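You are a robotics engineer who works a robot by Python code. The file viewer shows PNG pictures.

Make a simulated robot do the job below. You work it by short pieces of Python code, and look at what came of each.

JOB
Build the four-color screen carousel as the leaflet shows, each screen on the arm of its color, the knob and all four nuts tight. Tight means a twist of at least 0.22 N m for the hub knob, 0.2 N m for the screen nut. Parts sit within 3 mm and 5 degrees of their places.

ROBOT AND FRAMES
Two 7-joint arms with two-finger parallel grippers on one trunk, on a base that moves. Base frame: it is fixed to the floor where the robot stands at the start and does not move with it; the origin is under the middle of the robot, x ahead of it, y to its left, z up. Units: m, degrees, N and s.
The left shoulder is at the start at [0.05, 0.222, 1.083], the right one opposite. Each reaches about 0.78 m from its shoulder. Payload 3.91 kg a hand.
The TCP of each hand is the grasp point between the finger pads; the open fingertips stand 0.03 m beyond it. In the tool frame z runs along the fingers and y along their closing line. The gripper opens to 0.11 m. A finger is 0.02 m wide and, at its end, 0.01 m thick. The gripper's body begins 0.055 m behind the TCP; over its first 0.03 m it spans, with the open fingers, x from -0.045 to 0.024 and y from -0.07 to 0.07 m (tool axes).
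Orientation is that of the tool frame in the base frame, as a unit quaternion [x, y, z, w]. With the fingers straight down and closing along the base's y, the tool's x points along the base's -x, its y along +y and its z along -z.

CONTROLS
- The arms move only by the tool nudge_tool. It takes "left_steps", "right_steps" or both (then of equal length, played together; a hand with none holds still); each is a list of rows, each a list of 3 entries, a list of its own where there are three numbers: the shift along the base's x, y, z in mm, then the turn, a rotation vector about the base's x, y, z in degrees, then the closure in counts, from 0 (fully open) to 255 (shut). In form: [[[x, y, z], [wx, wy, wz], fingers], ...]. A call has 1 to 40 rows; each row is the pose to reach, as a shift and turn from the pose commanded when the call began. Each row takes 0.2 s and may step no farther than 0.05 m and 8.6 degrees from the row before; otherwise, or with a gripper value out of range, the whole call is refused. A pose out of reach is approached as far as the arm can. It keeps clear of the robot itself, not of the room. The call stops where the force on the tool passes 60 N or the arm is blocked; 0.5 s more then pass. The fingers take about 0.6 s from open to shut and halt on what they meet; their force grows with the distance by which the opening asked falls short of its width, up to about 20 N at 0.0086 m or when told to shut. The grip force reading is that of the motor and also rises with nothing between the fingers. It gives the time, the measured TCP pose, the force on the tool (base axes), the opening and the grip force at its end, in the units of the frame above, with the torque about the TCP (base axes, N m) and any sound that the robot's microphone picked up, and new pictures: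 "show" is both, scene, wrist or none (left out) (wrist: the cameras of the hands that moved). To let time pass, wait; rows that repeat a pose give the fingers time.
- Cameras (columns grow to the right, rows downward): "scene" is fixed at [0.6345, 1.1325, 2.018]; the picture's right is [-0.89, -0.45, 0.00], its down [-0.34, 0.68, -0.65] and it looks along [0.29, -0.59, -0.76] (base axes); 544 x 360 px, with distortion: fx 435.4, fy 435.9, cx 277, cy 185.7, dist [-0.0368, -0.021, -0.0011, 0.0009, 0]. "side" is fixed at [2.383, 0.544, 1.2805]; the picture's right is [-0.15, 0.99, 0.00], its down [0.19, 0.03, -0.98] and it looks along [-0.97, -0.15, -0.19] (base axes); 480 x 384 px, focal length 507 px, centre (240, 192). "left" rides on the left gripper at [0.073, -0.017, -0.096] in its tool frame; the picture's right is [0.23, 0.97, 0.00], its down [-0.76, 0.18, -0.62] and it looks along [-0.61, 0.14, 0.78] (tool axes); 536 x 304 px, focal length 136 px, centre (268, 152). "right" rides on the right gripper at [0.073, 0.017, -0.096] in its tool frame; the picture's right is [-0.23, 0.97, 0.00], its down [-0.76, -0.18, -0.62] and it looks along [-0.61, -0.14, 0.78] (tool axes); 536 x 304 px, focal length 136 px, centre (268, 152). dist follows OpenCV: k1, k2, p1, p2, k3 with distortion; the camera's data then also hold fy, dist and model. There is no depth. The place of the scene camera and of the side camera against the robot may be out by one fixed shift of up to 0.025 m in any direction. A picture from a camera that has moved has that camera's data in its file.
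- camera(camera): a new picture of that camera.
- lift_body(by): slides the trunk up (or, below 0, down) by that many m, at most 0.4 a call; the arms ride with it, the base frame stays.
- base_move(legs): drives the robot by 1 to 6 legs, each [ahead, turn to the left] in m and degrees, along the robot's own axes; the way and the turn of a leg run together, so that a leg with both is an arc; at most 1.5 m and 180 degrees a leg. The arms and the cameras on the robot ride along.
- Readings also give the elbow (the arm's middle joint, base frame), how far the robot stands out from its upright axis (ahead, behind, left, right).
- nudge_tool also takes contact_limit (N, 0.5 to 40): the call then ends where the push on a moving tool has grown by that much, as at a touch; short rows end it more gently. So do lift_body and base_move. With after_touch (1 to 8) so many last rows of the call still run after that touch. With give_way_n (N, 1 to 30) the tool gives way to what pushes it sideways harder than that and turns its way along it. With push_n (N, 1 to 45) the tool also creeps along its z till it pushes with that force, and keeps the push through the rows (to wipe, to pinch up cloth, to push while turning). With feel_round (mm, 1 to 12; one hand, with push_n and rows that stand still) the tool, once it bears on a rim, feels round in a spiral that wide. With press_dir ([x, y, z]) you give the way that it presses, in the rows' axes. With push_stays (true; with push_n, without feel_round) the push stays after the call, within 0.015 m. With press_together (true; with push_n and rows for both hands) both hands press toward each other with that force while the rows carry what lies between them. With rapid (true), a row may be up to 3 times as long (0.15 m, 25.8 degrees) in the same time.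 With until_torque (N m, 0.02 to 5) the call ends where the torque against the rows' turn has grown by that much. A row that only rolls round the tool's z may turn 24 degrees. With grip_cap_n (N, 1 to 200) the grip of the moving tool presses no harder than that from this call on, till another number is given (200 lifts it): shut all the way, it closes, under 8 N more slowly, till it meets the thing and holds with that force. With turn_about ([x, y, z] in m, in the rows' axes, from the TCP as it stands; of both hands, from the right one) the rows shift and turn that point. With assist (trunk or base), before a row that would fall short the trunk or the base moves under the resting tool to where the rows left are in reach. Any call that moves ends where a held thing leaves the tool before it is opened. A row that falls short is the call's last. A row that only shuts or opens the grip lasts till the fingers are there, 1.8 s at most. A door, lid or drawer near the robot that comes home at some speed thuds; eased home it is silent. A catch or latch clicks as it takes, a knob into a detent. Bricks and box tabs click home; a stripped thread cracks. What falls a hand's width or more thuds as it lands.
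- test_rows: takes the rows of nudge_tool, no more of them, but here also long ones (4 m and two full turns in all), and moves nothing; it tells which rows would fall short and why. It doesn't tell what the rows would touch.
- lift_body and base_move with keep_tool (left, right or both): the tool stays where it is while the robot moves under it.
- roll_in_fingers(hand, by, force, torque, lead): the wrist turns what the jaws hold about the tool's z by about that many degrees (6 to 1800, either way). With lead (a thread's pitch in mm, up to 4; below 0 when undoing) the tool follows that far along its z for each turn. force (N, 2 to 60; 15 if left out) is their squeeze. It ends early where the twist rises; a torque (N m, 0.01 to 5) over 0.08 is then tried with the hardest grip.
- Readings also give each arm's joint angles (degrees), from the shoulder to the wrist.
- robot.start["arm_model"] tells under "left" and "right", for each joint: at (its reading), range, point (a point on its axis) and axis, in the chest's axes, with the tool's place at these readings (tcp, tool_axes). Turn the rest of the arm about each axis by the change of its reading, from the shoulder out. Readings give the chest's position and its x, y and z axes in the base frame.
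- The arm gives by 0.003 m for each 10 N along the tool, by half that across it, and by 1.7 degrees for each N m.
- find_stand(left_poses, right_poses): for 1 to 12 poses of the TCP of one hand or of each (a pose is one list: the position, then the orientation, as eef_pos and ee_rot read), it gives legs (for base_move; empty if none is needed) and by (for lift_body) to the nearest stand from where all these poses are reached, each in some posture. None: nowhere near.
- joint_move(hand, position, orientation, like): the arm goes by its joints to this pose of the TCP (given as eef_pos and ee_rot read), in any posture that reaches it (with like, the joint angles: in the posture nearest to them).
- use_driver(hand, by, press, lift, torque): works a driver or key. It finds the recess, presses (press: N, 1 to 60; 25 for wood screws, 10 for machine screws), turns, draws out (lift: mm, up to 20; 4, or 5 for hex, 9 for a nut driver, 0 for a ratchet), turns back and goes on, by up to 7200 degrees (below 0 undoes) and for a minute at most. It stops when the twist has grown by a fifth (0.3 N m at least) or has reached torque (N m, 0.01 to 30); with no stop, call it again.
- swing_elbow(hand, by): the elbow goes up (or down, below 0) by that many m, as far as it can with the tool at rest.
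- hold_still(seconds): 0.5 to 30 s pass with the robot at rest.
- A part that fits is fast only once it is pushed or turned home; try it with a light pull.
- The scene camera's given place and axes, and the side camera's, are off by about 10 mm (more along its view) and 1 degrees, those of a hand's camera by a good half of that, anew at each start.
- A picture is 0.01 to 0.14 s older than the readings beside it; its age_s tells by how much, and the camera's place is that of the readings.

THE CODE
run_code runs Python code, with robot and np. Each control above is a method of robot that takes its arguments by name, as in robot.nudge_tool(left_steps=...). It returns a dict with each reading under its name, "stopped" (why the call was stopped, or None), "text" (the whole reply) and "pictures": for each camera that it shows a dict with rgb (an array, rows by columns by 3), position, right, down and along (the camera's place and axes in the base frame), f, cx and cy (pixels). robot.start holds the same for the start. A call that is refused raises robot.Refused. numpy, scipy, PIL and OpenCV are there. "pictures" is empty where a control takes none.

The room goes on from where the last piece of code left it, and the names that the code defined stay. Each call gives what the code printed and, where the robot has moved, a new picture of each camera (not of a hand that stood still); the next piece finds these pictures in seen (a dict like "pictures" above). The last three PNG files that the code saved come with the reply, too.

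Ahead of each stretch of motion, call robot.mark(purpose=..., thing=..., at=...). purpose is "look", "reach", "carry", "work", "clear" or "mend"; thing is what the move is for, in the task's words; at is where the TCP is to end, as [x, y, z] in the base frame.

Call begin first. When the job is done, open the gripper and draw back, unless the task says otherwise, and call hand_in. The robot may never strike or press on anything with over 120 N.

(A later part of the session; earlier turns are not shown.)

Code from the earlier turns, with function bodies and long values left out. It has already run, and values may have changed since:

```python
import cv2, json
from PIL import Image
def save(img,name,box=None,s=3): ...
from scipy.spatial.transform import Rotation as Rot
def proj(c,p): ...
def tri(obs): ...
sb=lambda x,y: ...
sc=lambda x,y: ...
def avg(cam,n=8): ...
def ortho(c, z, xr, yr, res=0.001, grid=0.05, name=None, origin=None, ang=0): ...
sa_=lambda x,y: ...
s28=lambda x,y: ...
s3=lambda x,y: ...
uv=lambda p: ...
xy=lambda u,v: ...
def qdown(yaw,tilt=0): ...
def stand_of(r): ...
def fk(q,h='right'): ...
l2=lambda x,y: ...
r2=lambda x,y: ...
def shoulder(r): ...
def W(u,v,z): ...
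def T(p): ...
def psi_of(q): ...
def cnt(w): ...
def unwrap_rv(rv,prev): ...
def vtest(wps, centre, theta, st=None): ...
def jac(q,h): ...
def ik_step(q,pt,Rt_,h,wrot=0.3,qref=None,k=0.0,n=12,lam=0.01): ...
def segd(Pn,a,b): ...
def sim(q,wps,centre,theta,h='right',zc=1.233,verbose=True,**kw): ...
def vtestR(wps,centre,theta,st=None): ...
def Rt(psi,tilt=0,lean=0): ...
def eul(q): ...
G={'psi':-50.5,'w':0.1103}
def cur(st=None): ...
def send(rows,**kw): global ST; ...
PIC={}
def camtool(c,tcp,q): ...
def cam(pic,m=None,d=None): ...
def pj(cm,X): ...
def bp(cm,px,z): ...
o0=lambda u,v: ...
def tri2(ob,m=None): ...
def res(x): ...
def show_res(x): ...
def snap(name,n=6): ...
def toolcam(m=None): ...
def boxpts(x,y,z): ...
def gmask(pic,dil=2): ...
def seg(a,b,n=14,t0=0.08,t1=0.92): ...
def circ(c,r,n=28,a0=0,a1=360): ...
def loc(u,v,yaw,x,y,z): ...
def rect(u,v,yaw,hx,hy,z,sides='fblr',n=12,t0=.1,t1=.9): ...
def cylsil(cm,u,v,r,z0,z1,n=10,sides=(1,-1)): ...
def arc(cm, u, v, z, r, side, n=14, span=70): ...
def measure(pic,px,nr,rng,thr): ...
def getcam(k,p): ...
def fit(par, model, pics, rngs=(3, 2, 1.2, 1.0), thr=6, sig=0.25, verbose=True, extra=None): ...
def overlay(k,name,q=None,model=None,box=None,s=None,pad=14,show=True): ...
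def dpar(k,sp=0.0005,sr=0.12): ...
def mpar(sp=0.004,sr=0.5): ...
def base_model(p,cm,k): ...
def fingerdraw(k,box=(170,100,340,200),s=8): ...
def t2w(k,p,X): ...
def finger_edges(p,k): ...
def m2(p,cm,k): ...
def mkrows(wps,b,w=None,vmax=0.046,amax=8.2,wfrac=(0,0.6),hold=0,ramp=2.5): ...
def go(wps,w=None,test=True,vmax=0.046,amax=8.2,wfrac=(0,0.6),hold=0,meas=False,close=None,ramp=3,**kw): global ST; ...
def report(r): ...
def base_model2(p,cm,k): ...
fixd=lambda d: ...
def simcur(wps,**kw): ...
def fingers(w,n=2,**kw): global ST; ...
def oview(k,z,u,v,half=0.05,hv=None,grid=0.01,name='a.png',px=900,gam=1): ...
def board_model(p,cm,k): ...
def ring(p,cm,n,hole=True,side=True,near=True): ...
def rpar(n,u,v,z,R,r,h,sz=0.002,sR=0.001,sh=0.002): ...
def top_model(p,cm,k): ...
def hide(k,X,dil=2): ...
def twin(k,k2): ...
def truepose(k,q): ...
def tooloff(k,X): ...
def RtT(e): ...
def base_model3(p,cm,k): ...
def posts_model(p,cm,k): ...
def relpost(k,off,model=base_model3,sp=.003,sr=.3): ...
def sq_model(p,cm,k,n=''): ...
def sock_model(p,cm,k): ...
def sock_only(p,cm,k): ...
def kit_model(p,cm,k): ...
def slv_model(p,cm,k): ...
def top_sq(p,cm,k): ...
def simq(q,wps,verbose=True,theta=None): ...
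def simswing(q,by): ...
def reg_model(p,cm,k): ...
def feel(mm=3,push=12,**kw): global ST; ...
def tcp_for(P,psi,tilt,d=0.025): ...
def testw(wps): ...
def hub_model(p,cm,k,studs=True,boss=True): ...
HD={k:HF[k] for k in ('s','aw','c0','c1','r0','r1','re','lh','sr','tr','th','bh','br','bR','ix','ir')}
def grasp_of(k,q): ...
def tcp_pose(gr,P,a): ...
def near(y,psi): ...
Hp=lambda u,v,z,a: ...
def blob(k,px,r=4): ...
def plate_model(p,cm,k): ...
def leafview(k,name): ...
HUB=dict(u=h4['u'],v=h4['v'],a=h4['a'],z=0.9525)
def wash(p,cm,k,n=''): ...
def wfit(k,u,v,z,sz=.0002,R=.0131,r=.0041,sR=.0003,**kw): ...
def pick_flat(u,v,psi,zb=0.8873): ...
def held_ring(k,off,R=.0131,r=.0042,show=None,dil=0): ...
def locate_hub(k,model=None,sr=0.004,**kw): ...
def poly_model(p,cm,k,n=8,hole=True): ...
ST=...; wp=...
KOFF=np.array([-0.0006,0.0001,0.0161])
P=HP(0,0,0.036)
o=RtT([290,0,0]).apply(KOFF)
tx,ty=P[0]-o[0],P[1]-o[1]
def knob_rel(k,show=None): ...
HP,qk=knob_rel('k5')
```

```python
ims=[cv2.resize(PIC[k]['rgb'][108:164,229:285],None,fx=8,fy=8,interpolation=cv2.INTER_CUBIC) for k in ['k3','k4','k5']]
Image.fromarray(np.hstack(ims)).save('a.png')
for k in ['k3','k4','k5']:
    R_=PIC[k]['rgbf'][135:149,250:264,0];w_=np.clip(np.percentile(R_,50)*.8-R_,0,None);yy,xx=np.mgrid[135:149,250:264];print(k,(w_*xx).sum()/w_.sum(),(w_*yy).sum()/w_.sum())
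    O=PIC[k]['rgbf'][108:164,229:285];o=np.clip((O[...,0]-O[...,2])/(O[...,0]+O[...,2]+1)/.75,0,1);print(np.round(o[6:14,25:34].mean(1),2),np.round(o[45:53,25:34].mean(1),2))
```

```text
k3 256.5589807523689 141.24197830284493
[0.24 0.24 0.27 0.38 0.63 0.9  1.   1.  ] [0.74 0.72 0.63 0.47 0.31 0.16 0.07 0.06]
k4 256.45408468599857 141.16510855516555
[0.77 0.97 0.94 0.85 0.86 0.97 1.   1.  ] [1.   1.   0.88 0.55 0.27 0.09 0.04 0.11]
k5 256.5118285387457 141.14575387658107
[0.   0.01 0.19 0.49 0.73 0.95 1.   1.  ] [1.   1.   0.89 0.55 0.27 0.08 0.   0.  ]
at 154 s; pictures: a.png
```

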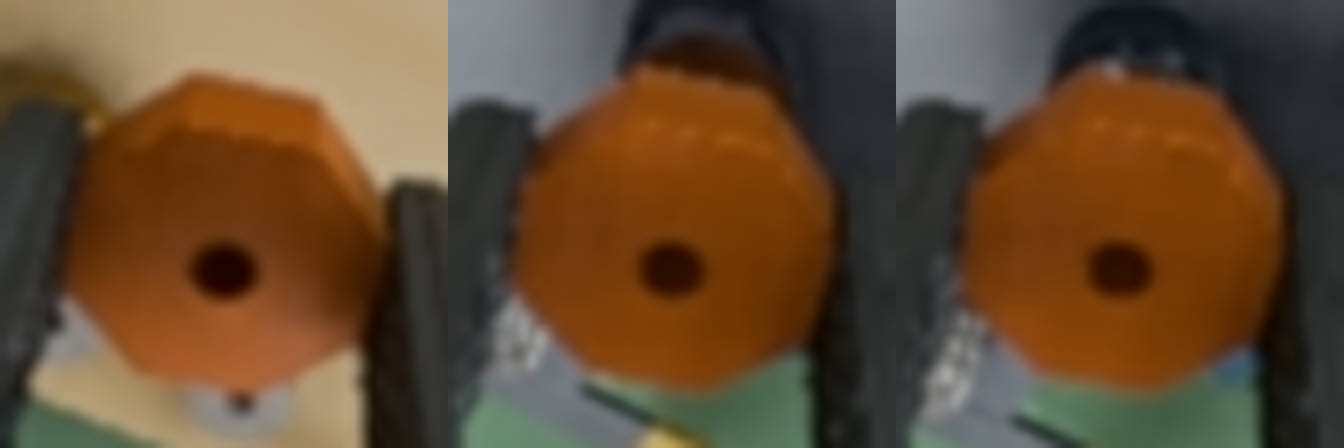

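```python
r=go([(0.4884,0.3064,1.0245,290),(0.4884,0.3064,1.014,290)],meas=True,vmax=0.003,ramp=1.5,contact_limit=6)
snap('k6');HP,qk=knob_rel('k6')
```

```text
t 154.8 pose [0.4884 0.3062 1.0151] [289.43  -0.36  -0.3 ] F [-1.3 -1.5  2.6] M [ 0.015  0.062 -0.02 ] open 0.0364 grip 20.3
   q [90.2, 45.5, -100.4, 35.2, -81.5, 84.7, 149.0] elbow [0.256 0.472 1.232] chest z 1.2328
   err mm [ 0.  -0.2  1.1] rows 5
u=0.4885(0.0000)  v=0.3064(0.0000)  a=-2.5883(0.0289)  z=0.9527(0.0001)  rx=-0.0034(0.0011)  ry=0.0028(0.0009)
   k6 n 169 / 290 med|e| 0.27 
u=0.4879(0.0002)  v=0.3068(0.0003)  a=19.0303(0.8989)  z=0.9999(0.0005)  ap=0.0186(0.0001)  h=0.0135(0.0002)  r=0.0039(0.0001)
   k6h n 42 / 55 med|e| 0.16 
post [0.4886 0.3066 0.9887] [0.0001 0.0004 0.0264] knob [ 0.0006 -0.0002  0.0152]
at 155 s; pictures: scene, left, side
```

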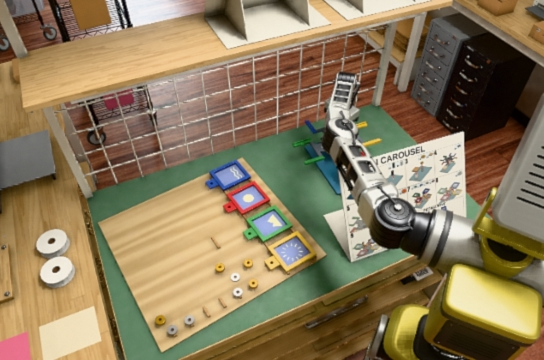

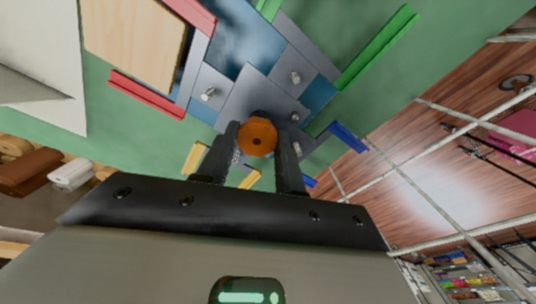

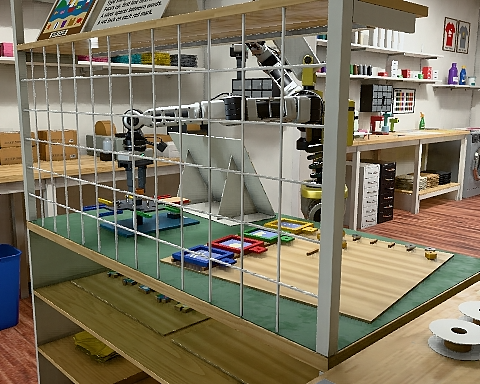

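```python
robot.mark(purpose='work',thing='hub knob',at=list(W(0.4884,0.3062,1.008)))
def stroke(deg,w,step=23.5,**kw):
    global ST
    n=int(np.ceil(abs(deg)/step))+1;sp=np.ones(n);sp[0]=sp[-1]=.5;a=np.cumsum(sp)/sp.sum()*deg
    z=Rot.from_quat(ST['left_ee_rot']).apply([0,0,1]);z=np.array([0,0,-1.]) if kw.pop('vert',True) else z
    rows=[[[0,0,0],[float(x) for x in z*ai],cnt(w)] for ai in a]
    c0=cur();q0=ST['left_joint angles'][6]
    ST=robot.nudge_tool(left_steps=rows,**kw);G['psi']=c0[3]+(ST['left_joint angles'][6]-q0);G['w']=w;G['cmd']=cur();report(ST)
    print('   turned',round(c0[3]-cur()[3],1),'dz mm',round((cur()[2]-c0[2])*1000,2))
stroke(300,0.0,push_n=4,until_torque=0.15)
snap('k7')
```

```text
t 158.5 pose [0.4885 0.3054 1.0136] [-10.04  -0.52  -0.23] F [-5.4 -0.6  4.2] M [0.086 0.003 0.01 ] open 0.0363 grip 20.5
   q [87.1, 45.7, -91.7, 35.0, -87.6, 86.6, -150.6] elbow [0.256 0.475 1.221] chest z 1.2327
   turned 299.5 dz mm -1.5
at 158 s; pictures: scene, left, side
```

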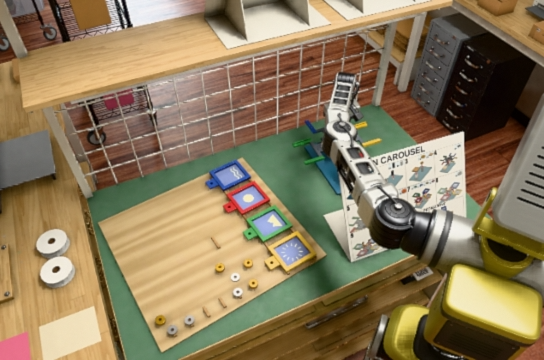

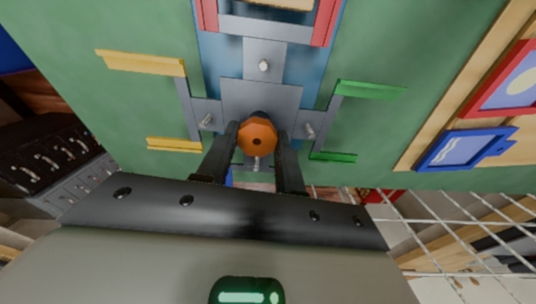

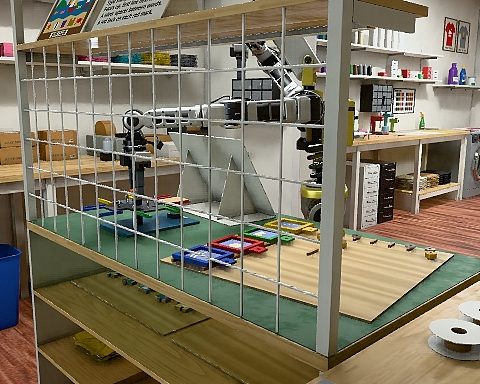

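```python
HP,qk=knob_rel('k7')
for k in ['k5','k6','k7']:
    R_=PIC[k]['rgbf'][135:149,250:264,0];w_=np.clip(np.percentile(R_,50)*.8-R_,0,None);yy,xx=np.mgrid[135:149,250:264];print(k,(w_*xx).sum()/w_.sum(),(w_*yy).sum()/w_.sum())
print(ST['text'])
```

```text
u=0.4887(0.0000)  v=0.3056(0.0000)  a=-2.8043(0.0262)  z=0.9523(0.0001)  rx=-0.0050(0.0007)  ry=-0.0020(0.0012)
   k7 n 165 / 278 med|e| 0.16 
u=0.4878(0.0004)  v=0.3053(0.0001)  a=35.2172(0.8037)  z=0.9988(0.0005)  ap=0.0186(0.0001)  h=0.0138(0.0002)  r=0.0039(0.0001)
   k7h n 44 / 55 med|e| 0.07 
post [0.4886 0.3057 0.9883] [-0.0003  0.0005  0.0253] knob [ 0.0005 -0.0001  0.0148]
k5 256.5118285387457 141.14575387658107
k6 256.4113941676753 141.0749981262498
k7 256.43133927016106 141.39017897242852
clock: 158.5
left_eef_pos: [0.9574, 0.0059, 1.0136]
left_ee_rot: [0.403, 0.915, 0.0, -0.005]
left_force: [-4.7, 2.8, 4.2]
left_ft_torque: [0.07, -0.05, 0.01]
left_opening: 0.0363
left_grip_force: 20.5
left_joint angles: [87.1, 45.7, -91.7, 35.0, -87.6, 86.6, -150.6]
left_elbow: [0.8764, 0.2819, 1.2212]
right_eef_pos: [0.3103, 0.223, 1.3729]
right_ee_rot: [0.693, 0.721, 0.0, 0.001]
right_force: [-0.1, 0.5, 0.6]
right_ft_torque: [0.0, -0.01, 0.01]
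right_opening: 0.1102
right_grip_force: 0.1
right_joint angles: [139.7, 35.9, -87.2, 94.7, -43.6, 115.2, -109.1]
right_elbow: [0.071, 0.3115, 1.4267]
left joints allow a turn about the tool's z of: [20.0, -320.0]
trunk travel left (down, up): [-0.475, 0.007]
robot x, y, heading: [0.4459, 0.5361, -88.0]
stands out: [0.604, 0.293, 0.551, 0.444]
chest position: [0.4435, 0.5363, 1.2327]
chest axes: [[0.0383, -0.9993, 0.0006], [0.9993, 0.0383, 0.0008], [-0.0008, 0.0006, 1.0]]
stops so far: 1
at 158 s; pictures: none, as the robot has not moved
```

```python
def roll(by,lead=1.25,torque=0.3,force=15):
    global ST
    c0=cur();q0=ST['left_joint angles'][6];t0=ST['clock']
    ST=robot.roll_in_fingers(hand='left',by=by,force=force,torque=torque,lead=lead)
    G['psi']=c0[3]+(ST['left_joint angles'][6]-q0);G['w']=ST['left_opening'];G['cmd']=cur();report(ST)
    print('   dz mm',round((cur()[2]-c0[2])*1000,2),'took',round(ST['clock']-t0,1))
roll(540)
snap('k8')
```

```text
t 193.3 pose [0.4884 0.3047 1.0114] [-10.29  -0.7    0.44] F [ 0.6 -0.4 -0.4] M [0.016 0.012 0.01 ] open 0.0554 grip 0.1
   q [84.3, 45.2, -83.8, 34.6, -94.1, 88.8, -150.6] elbow [0.257 0.472 1.212] chest z 1.2334
   > left_mean force: [0.03, 0.07, 0.12]
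   > fingers rolled: 540.0
   > strokes: 4
   dz mm -2.2 took 34.8
at 193 s; pictures: scene, left, side
```

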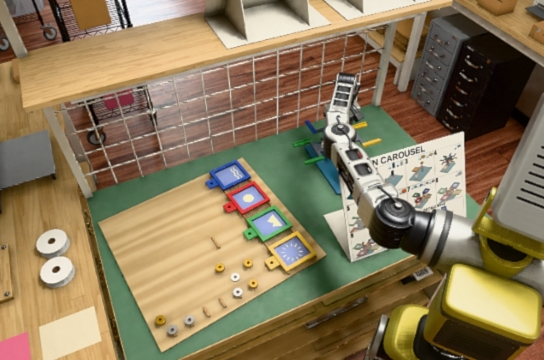

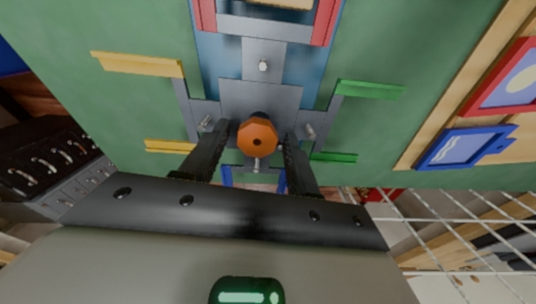

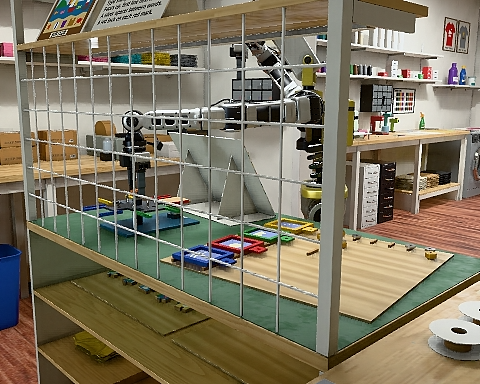

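```python
def knob_h(k,zr=0.044,a0=None):
    q0=locate_hub(k,model=lambda p,cm,k:hub_model(p,cm,k,boss=False),verbose=False)[0]
    Rh=Rot.from_rotvec([q0['rx'],q0['ry'],0]);P=np.array([q0['u'],q0['v'],q0['z']])+Rh.apply([0,0,zr])
    twin(k,k+'h');PIC[k+'h']['mask']=gmask(PIC[k],0);PIC[k+'h'].pop('vis8',None)
    a0=eul(PIC[k]['q'])[0]%45 if a0 is None else a0
    qk=fit(dict(u=(P[0],.00002),v=(P[1],.00002),a=(a0,3),z=(P[2],.003),ap=(.0185,.0001),h=(.0137,.0002),r=(.004,.0002)),poly_model,[k+'h'],thr=4,rngs=(3,2,1.5,1.2,1),verbose=False)
    print(k,'hub',np.round([q0['u'],q0['v'],q0['z'],q0['a']],4),'knob top over hub mm',round((qk['z']-q0['z'])*1000,2),'a',round(qk['a'],1),'off',tooloff(k,[qk['u'],qk['v'],qk['z']]).round(4));return q0,qk
hide('k8',t2w('k8',{},np.array([[.021*np.cos(a),.021*np.sin(a),z] for a in np.linspace(0,6.28,16) for z in (.016,.03)])),1)
for k in ['k6','k7','k8']: knob_h(k,.046)
overlay('k8h','a.png',pad=30)
sd=avg('side',10);save(sd['rgb'],'b.png',box=(100,100,260,240),s=7)
```

```text
k6 hub [ 0.4885  0.3064  0.9527 -2.5883] knob top over hub mm 46.5 a 19.7 off [0.0002 0.0004 0.0159]
k7 hub [ 0.4887  0.3056  0.9523 -2.8043] knob top over hub mm 45.31 a 35.4 off [-0.0002  0.0005  0.016 ]
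k8 hub [ 0.4886  0.3054  0.9527 -2.6802] knob top over hub mm 43.5 a 34.6 off [-0.0002  0.0007  0.0152]
at 193 s; pictures: a.png, b.png
```

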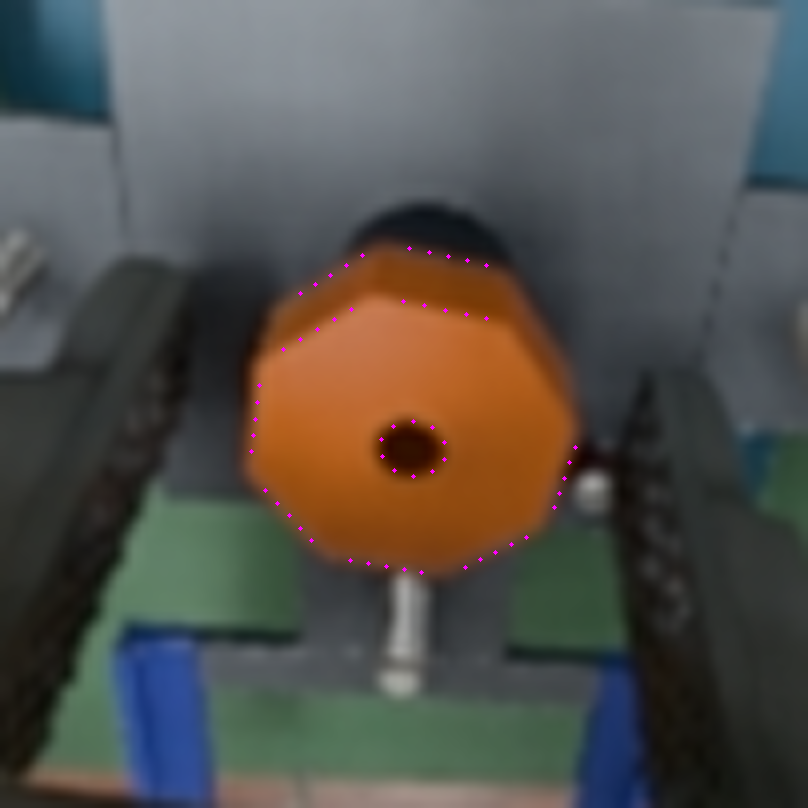

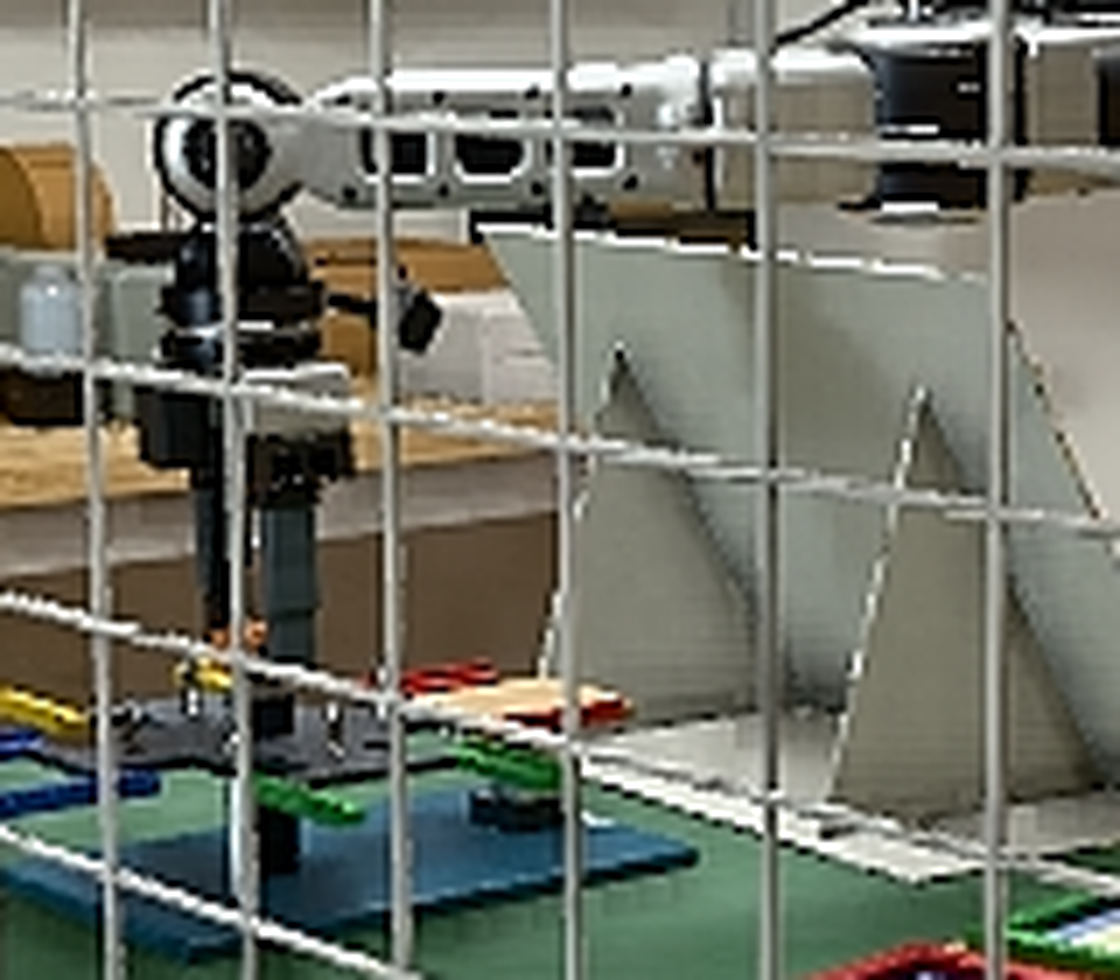

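```python
ST=robot.swing_elbow(hand='left',by=0.045);report(ST);G['cmd']=cur()
def back(deg,wopen,P=None,step=23.5,close=True):
    # open, turn the wrist back by deg (counter-clockwise), shut again; P = (u,v,z) to recentre on
    global ST
    c0=cur();q0=ST['left_joint angles'][6]
    n=int(np.ceil(abs(deg)/step))+1;sp=np.ones(n);sp[0]=sp[-1]=.5;a=np.cumsum(sp)/sp.sum()*deg
    d=[0,0,0] if P is None else [float(x) for x in (W(*P)-W(*c0[:3]))*1000]
    Rc=Rot.identity() if P is None else Rt(c0[3])*Rt(*c0[3:]).inv()
    rows=[];prev=np.zeros(3)
    if G['w']<wopen-0.002: rows.append([[0,0,0],[0,0,0],cnt(wopen)])
    rows.append([d,[float(x) for x in Rc.as_rotvec(degrees=True)],cnt(wopen)]) if P is not None else None
    for ai in a:
        rv=unwrap_rv((Rot.from_euler('z',ai,degrees=True)*Rc).as_rotvec(degrees=True),prev);prev=rv;rows.append([d,[float(x) for x in rv],cnt(wopen)])
    if close: rows+=[rows[-1],[d,rows[-1][1],255]]
    ST=robot.nudge_tool(left_steps=rows);G['psi']=c0[3]+(ST['left_joint angles'][6]-q0);G['w']=0.0 if close else wopen;G['cmd']=cur();report(ST)
c=cur();print(c)
```

```text
t 195.0 pose [0.4879 0.3047 1.0117] [-10.29  -0.74   0.55] F [ 0.8  0.1 -0.3] M [-0.012 -0.034  0.03 ] open 0.0554 grip 0.0
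   q [98.5, 42.3, -128.7, 35.0, -58.9, 78.1, -153.0] elbow [0.255 0.461 1.253] chest z 1.2332
[  0.4879   0.3047   1.0117 -10.2934  -0.7442   0.5479]
at 195 s; pictures: scene, side
```

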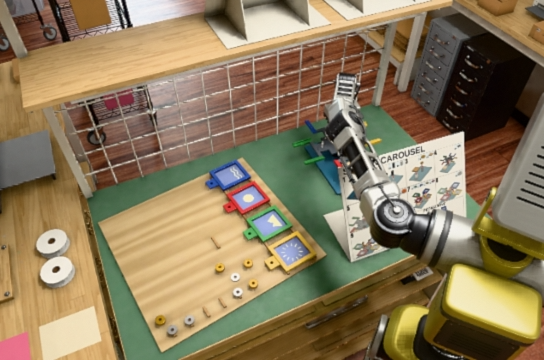

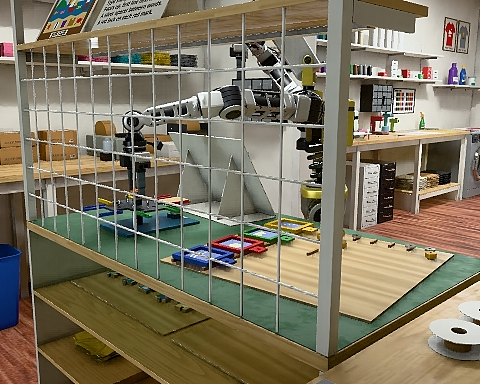

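```python
back(315,0.05,P=(0.4884,0.3057,1.0115))
stroke(315,0.0,push_n=3,until_torque=0.1)
```

```text
t 199.5 pose [0.4885 0.3054 1.0109] [304.91  -0.08  -0.24] F [0.4 0.3 0.5] M [ 0.014 -0.002  0.04 ] open 0.0365 grip 20.0
   q [97.8, 43.7, -125.3, 36.3, -61.9, 77.8, 162.9] elbow [0.258 0.468 1.256] chest z 1.2345
   > left_mean force: [0.07, -0.17, 0.12]
t 202.7 pose [0.4877 0.3047 1.0096] [65.16 -0.19 -0.31] F [ 2.1 -1.1  1.2] M [ 0.028 -0.004 -0.09 ] open 0.0365 grip 19.9
   q [91.8, 46.2, -106.1, 37.4, -77.3, 81.8, -74.4] elbow [0.255 0.476 1.237] chest z 1.2345
   > stopped in row 13 (left hand): the torque grew by the amount asked; the commanded pose is now the measured one
   turned 239.8 dz mm -1.3
at 203 s; pictures: scene, left, side
```

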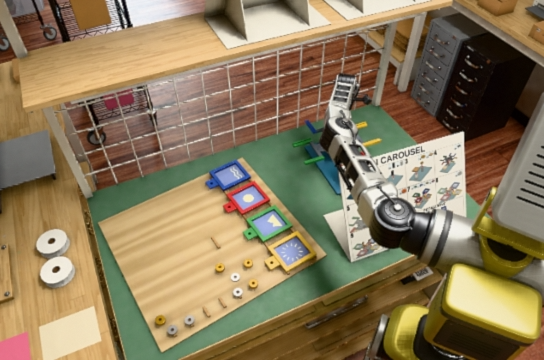

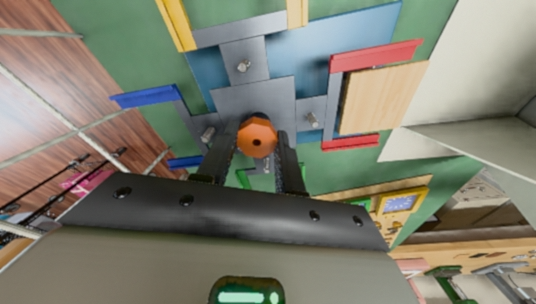

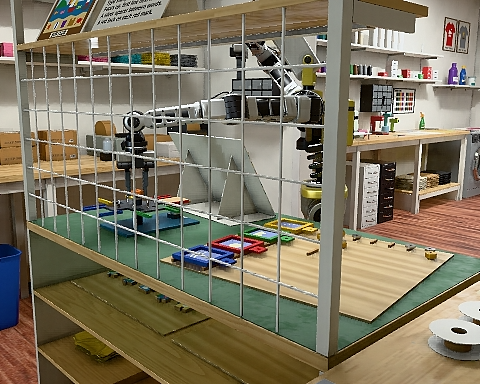

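```python
snap('k9');hide('k9',t2w('k9',{},np.array([[.021*np.cos(a),.021*np.sin(a),z] for a in np.linspace(0,6.28,16) for z in (.016,.03)])),1)
knob_h('k9',.043);overlay('k9h','a.png',pad=30)
sd=avg('side',12);save(sd['rgb'],'b.png',box=(110,160,170,220),s=15)
sc_=avg('scene',8);save(sc_['rgb'],'c.png',box=(290,70,390,180),s=8)
print(ST['text'])
```

```text
k9 hub [ 0.4885  0.3052  0.9521 -2.5647] knob top over hub mm 42.18 a 19.6 off [-0.0009 -0.0005  0.0153]
clock: 202.7
left_eef_pos: [0.9564, 0.0059, 1.0096]
left_ee_rot: [-0.239, 0.971, -0.003, -0.001]
left_force: [1.0, -2.2, 1.2]
left_ft_torque: [0.02, -0.02, -0.09]
left_opening: 0.0365
left_grip_force: 19.9
left_joint angles: [91.8, 46.2, -106.1, 37.4, -77.3, 81.8, -74.4]
left_elbow: [0.8758, 0.283, 1.2371]
right_eef_pos: [0.3123, 0.2215, 1.3728]
right_ee_rot: [0.693, 0.721, 0.0, 0.001]
right_force: [0.1, 1.2, -0.3]
right_ft_torque: [-0.03, 0.01, 0.0]
right_opening: 0.1102
right_grip_force: 0.1
right_joint angles: [139.7, 36.0, -87.3, 94.8, -43.6, 115.0, -109.2]
right_elbow: [0.0742, 0.3091, 1.4265]
left joints allow a turn about the tool's z of: [90.0, -250.0]
trunk travel left (down, up): [-0.476, 0.007]
robot x, y, heading: [0.4459, 0.5361, -88.0]
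stands out: [0.62, 0.293, 0.539, 0.443]
chest position: [0.4439, 0.5376, 1.2345]
chest axes: [[0.0383, -0.9993, -0.0001], [0.9993, 0.0383, -0.0001], [0.0001, -0.0001, 1.0]]
stops so far: 1
stopped in row 13 (left hand): the torque grew by the amount asked; the commanded pose is now the measured one
at 203 s; pictures: a.png, b.png, c.png
```

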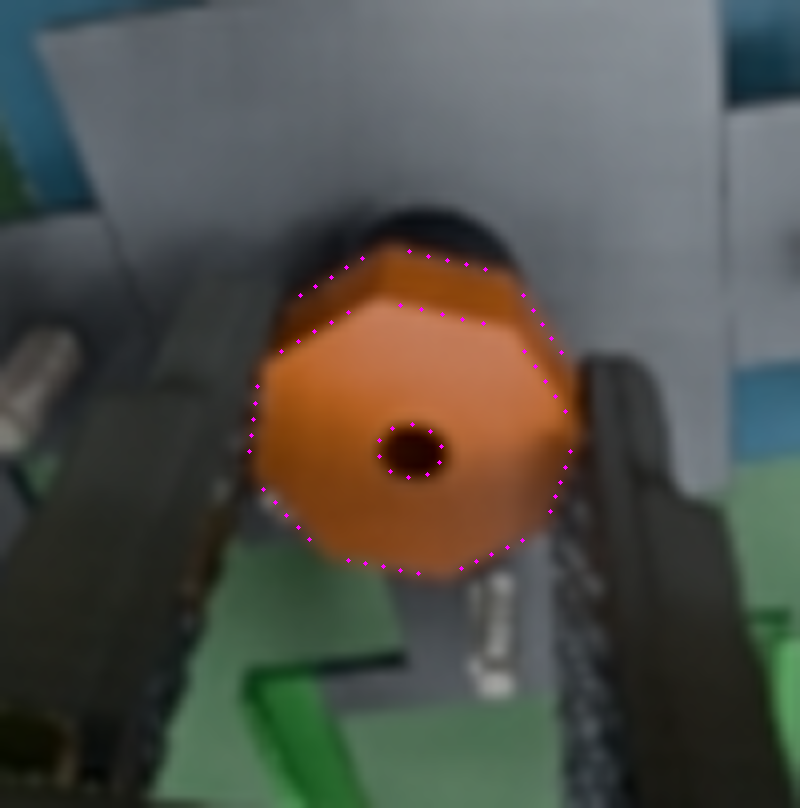

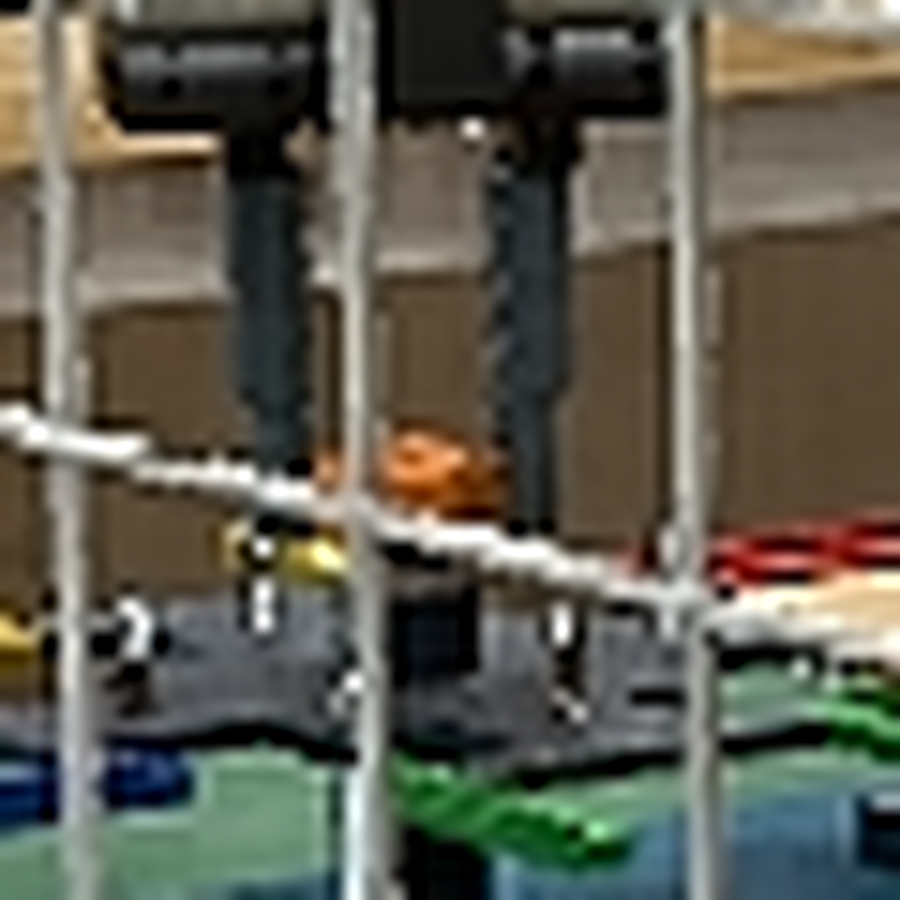

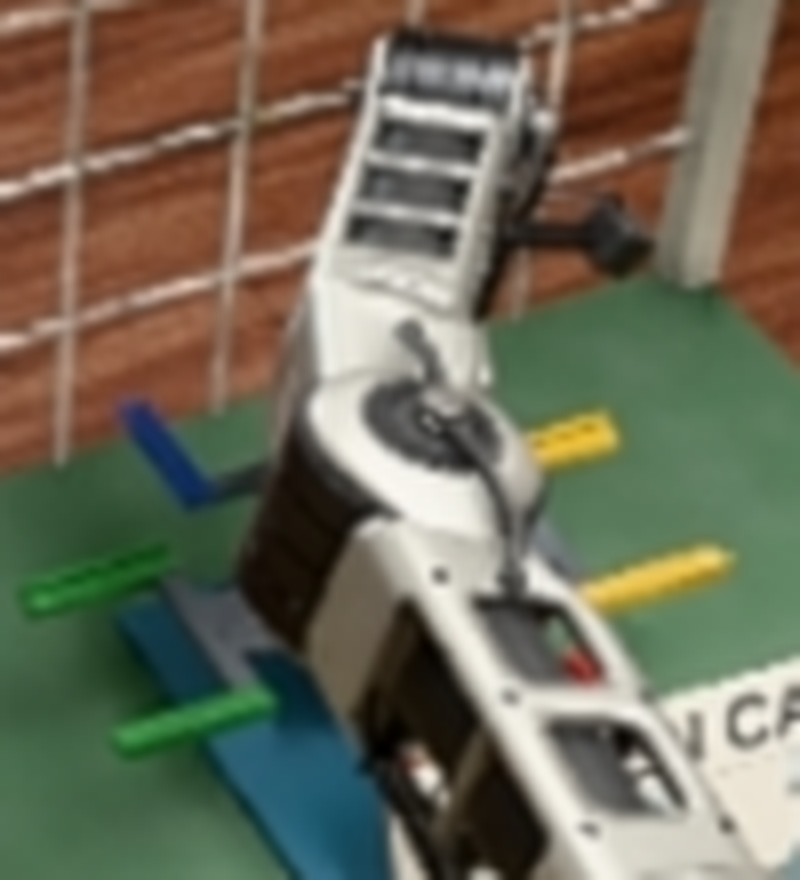

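```python
roll(75,torque=0.3,force=20)
print(ST['text'])
```

```text
t 217.3 pose [0.4886 0.3057 1.0107] [51.39 -0.48 -0.17] F [-1.1 -0.6  0.6] M [ 0.004 -0.022  0.03 ] open 0.0553 grip 0.1
   q [90.3, 46.4, -102.1, 36.7, -79.8, 82.8, -88.5] elbow [0.259 0.475 1.233] chest z 1.2345
   > left_mean force: [0.12, -0.25, 0.25]
   > fingers rolled: 75.0
   > strokes: 2
   dz mm 1.1 took 14.6
clock: 217.3
left_eef_pos: [0.9577, 0.0061, 1.0107]
left_ee_rot: [-0.121, 0.993, -0.002, -0.004]
left_force: [-1.2, 0.2, 0.6]
left_mean force: [0.12, -0.25, 0.25]
left_ft_torque: [-0.01, -0.02, 0.03]
left_opening: 0.0553
left_grip_force: 0.1
left_joint angles: [90.3, 46.4, -102.1, 36.7, -79.8, 82.8, -88.5]
left_elbow: [0.8785, 0.2806, 1.2328]
right_eef_pos: [0.3122, 0.2215, 1.3729]
right_ee_rot: [0.693, 0.721, 0.0, 0.001]
right_force: [-0.8, 0.7, -0.5]
right_mean force: [-0.17, 0.0, 0.05]
right_ft_torque: [0.03, 0.01, -0.01]
right_opening: 0.1102
right_grip_force: 0.1
right_joint angles: [139.7, 36.0, -87.3, 94.8, -43.6, 115.0, -109.2]
right_elbow: [0.0742, 0.3091, 1.4265]
trunk travel left (down, up): [-0.476, 0.007]
robot x, y, heading: [0.4459, 0.5361, -88.0]
stands out: [0.608, 0.293, 0.541, 0.443]
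chest position: [0.4438, 0.5377, 1.2345]
chest axes: [[0.0382, -0.9993, 0.0], [0.9993, 0.0382, 0.0], [0.0, 0.0, 1.0]]
stops so far: 1
fingers rolled: 75.0
strokes: 2
at 217 s; pictures: scene, left, side
```

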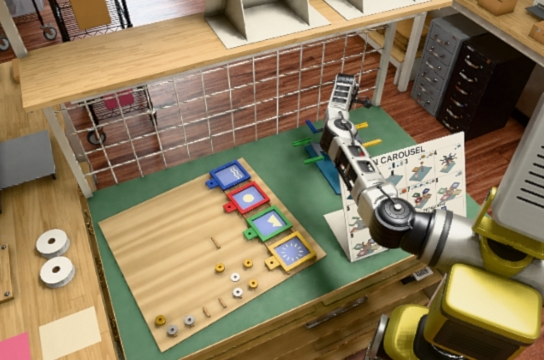

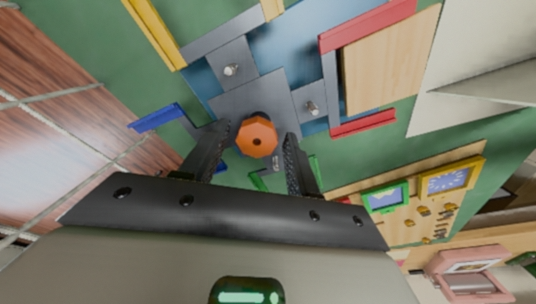

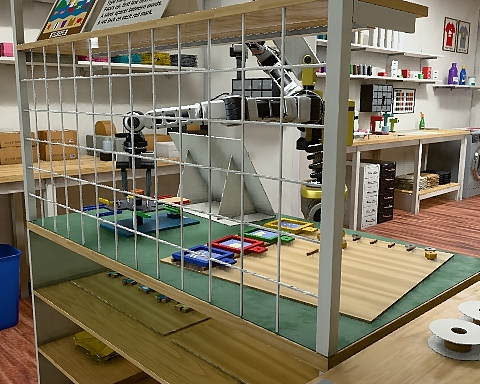

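```python
snap('k10');hide('k10',t2w('k10',{},np.array([[.021*np.cos(a),.021*np.sin(a),z] for a in np.linspace(0,6.28,16) for z in (.016,.03)])),1)
for a0 in (5,20,35): 
    q0,qk=knob_h('k10',.042,a0)
    print(np.median(np.abs(((pj(cam(PIC['k10h']),np.vstack([e[0] for e in poly_model(qk,cam(PIC['k10h']),'k10h')]))-G['last'][2]['k10h'][0])*G['last'][2]['k10h'][1]).sum(1))))
overlay('k10h','a.png',pad=30)
oview('k10',0.994,0.4885,0.3055,0.04,name='b.png')
```

```text
k10 hub [ 0.4883  0.305   0.9538 -4.015 ] knob top over hub mm 42.93 a -5.1 off [ 0.0007 -0.0003  0.014 ]
0.12278886753867166
k10 hub [ 0.4883  0.305   0.9538 -4.015 ] knob top over hub mm 42.96 a 29.4 off [ 0.0007 -0.0003  0.014 ]
0.3136139120990702
k10 hub [ 0.4883  0.305   0.9538 -4.015 ] knob top over hub mm 42.93 a 38.7 off [ 0.0007 -0.0003  0.014 ]
0.12281090034589134
at 217 s; pictures: a.png, b.png
```

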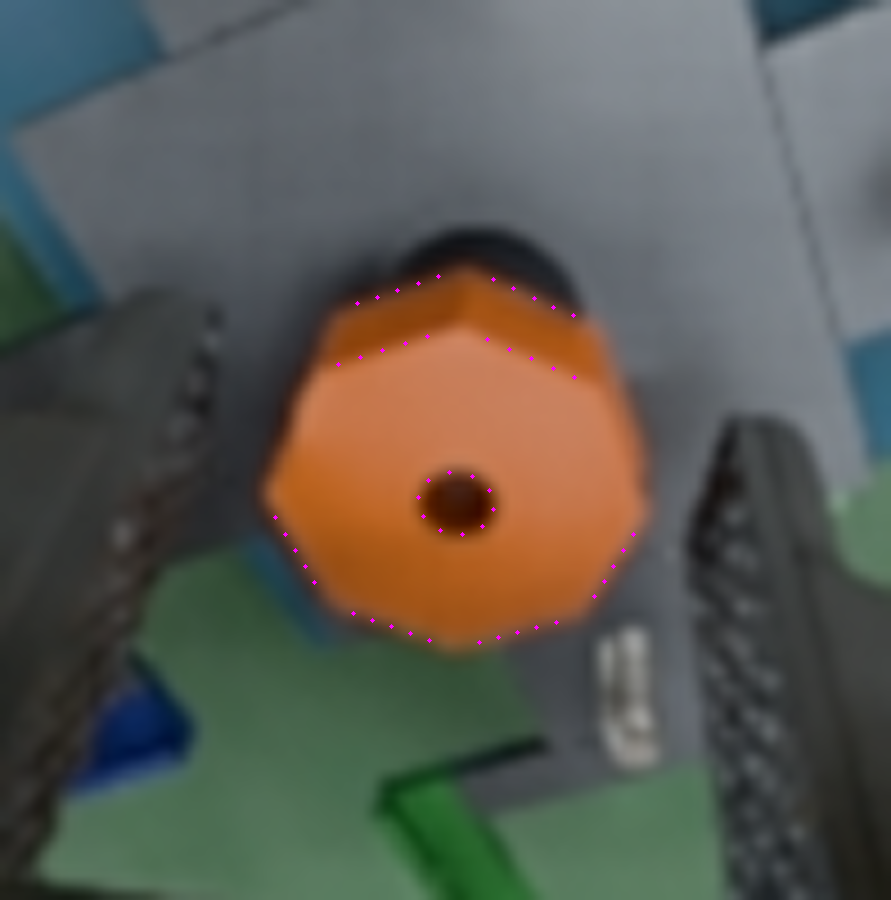

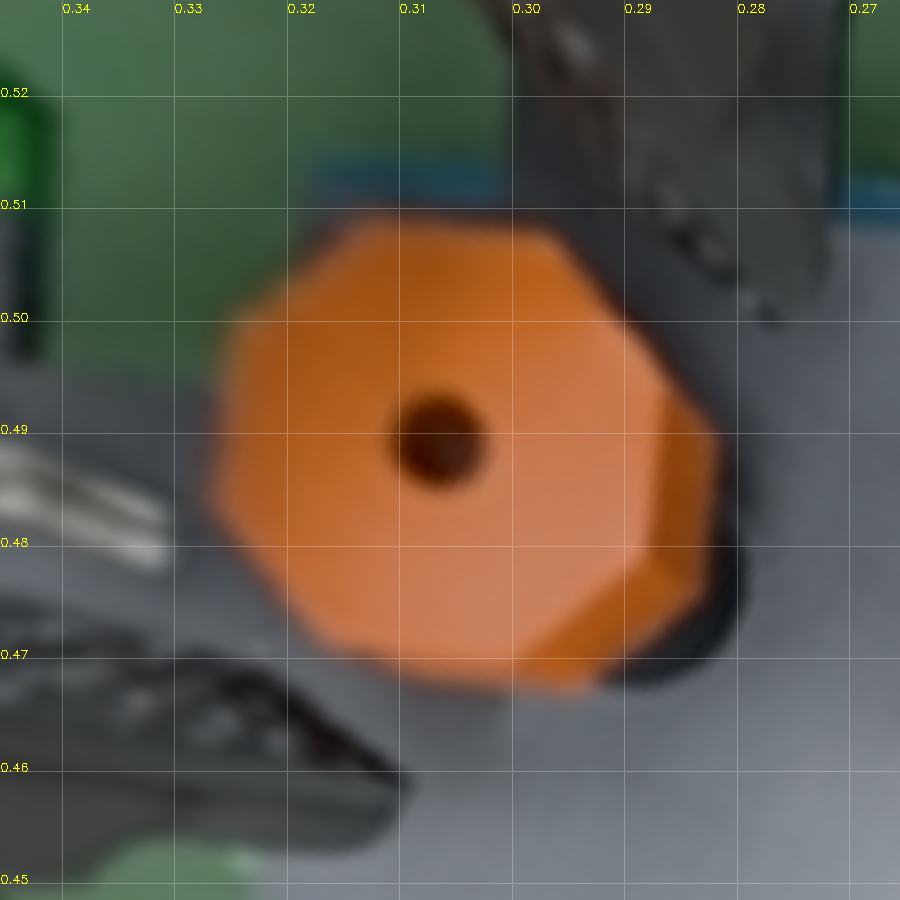

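```python
HUB0=dict(HUB)
q=fit(dict(u=(HUB['u'],.003),v=(HUB['v'],.003),a=(-4,1.5),z=(HUB['z'],.002),rx=(0,.004),ry=(0,.004),**fixd(HD)),lambda p,cm,k:hub_model(p,cm,k,boss=False),['k10'],thr=5)
overlay('k10','a.png')
a=oview('k9',0.9,0.42,0.31,0.15,grid=0.02,name=None,px=680);b=oview('k10',0.9,0.42,0.31,0.15,grid=0.02,name=None,px=680)
Image.fromarray(np.hstack([a,b])).save('b.png')
a=oview('k9',0.948,0.42,0.31,0.15,grid=0.02,name=None,px=680);b=oview('k10',0.948,0.42,0.31,0.15,grid=0.02,name=None,px=680)
Image.fromarray(np.hstack([a,b])).save('c.png')
```

```text
u=0.4883(0.0001)  v=0.3050(0.0000)  a=-4.0174(0.0211)  z=0.9538(0.0001)  rx=0.0034(0.0011)  ry=0.0031(0.0010)
   k10 n 147 / 302 med|e| 0.17
at 217 s; pictures: a.png, b.png, c.png
```

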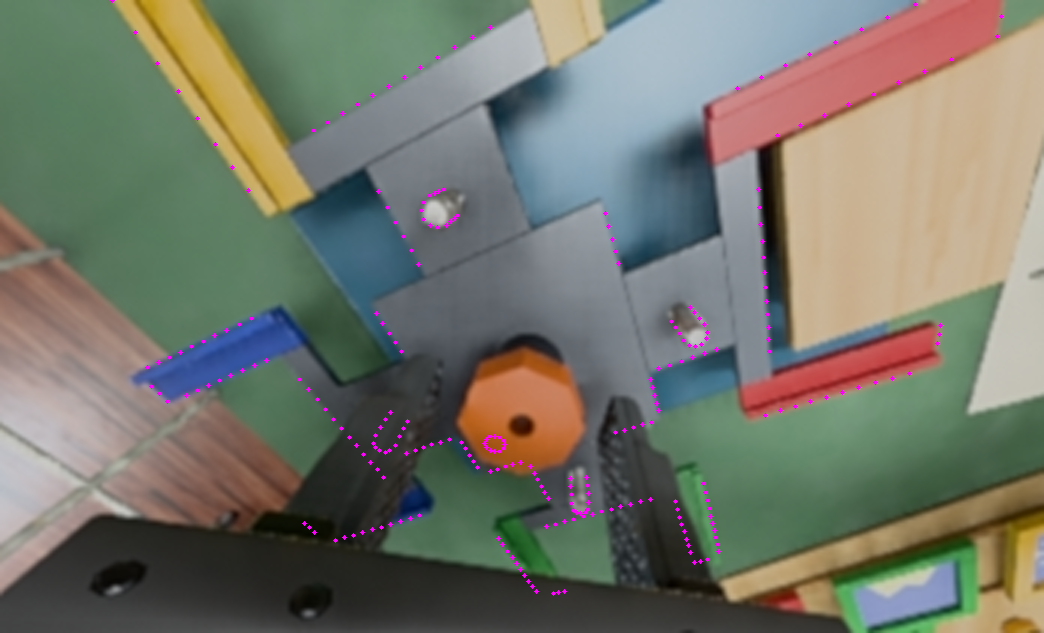

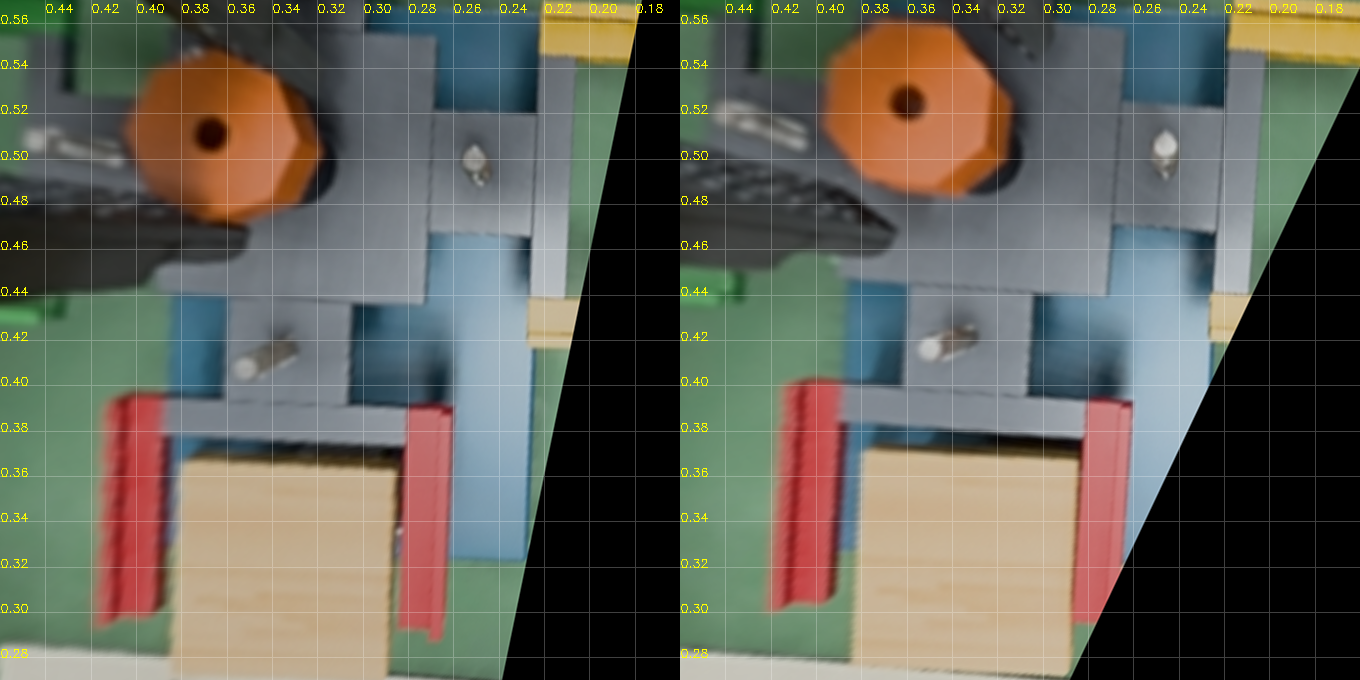

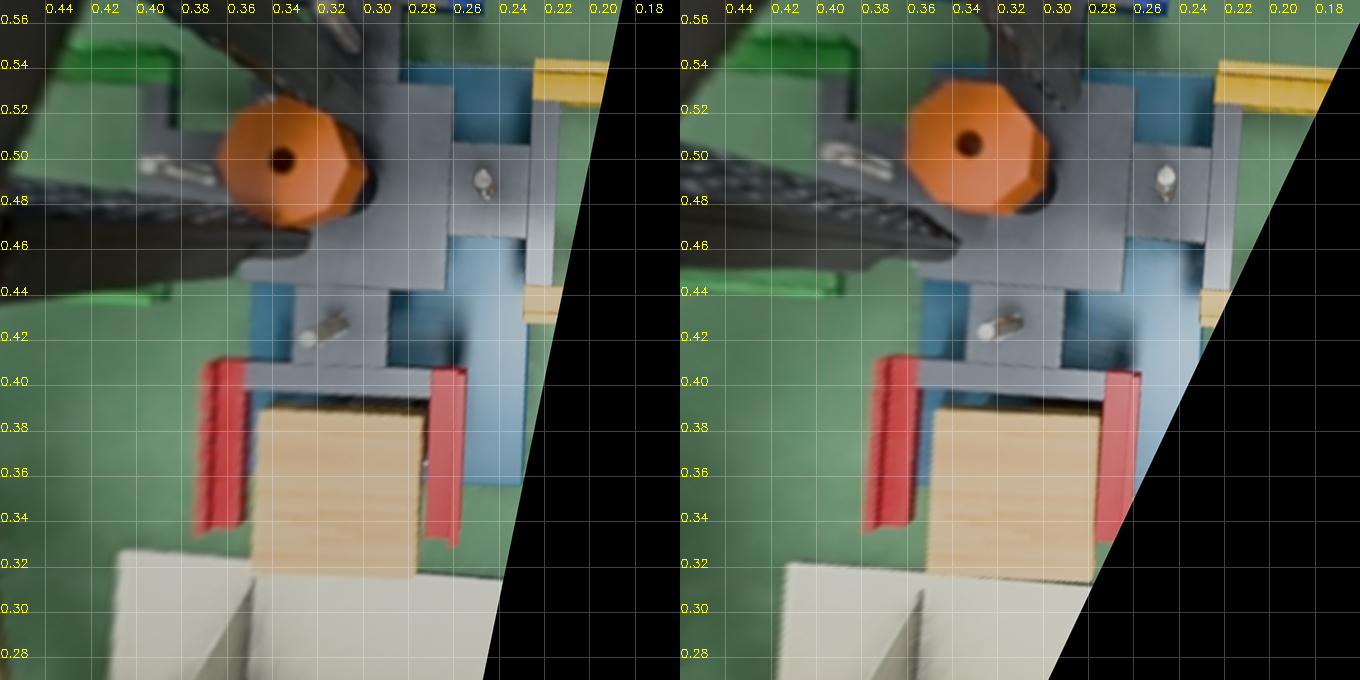

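```python
sd2=avg('side',12);sc2=avg('scene',12)
def dif(a,b,box,s):
    x0,y0,x1,y1=box;A=a['rgbf'][y0:y1,x0:x1];B=b['rgbf'][y0:y1,x0:x1];B=B*np.median(A/(B+1e-3));D=np.clip(128+3*(B-A),0,255).astype(np.uint8)
    return np.hstack([cv2.resize(x,None,fx=s,fy=s,interpolation=cv2.INTER_CUBIC) for x in (b['rgb'][y0:y1,x0:x1],D)])
Image.fromarray(dif(sd,sd2,(85,170,215,240),5)).save('a.png')
Image.fromarray(dif(sc_,sc2,(280,100,400,200),5.5)).save('b.png')
```

```text
at 217 s; pictures: a.png, b.png
```

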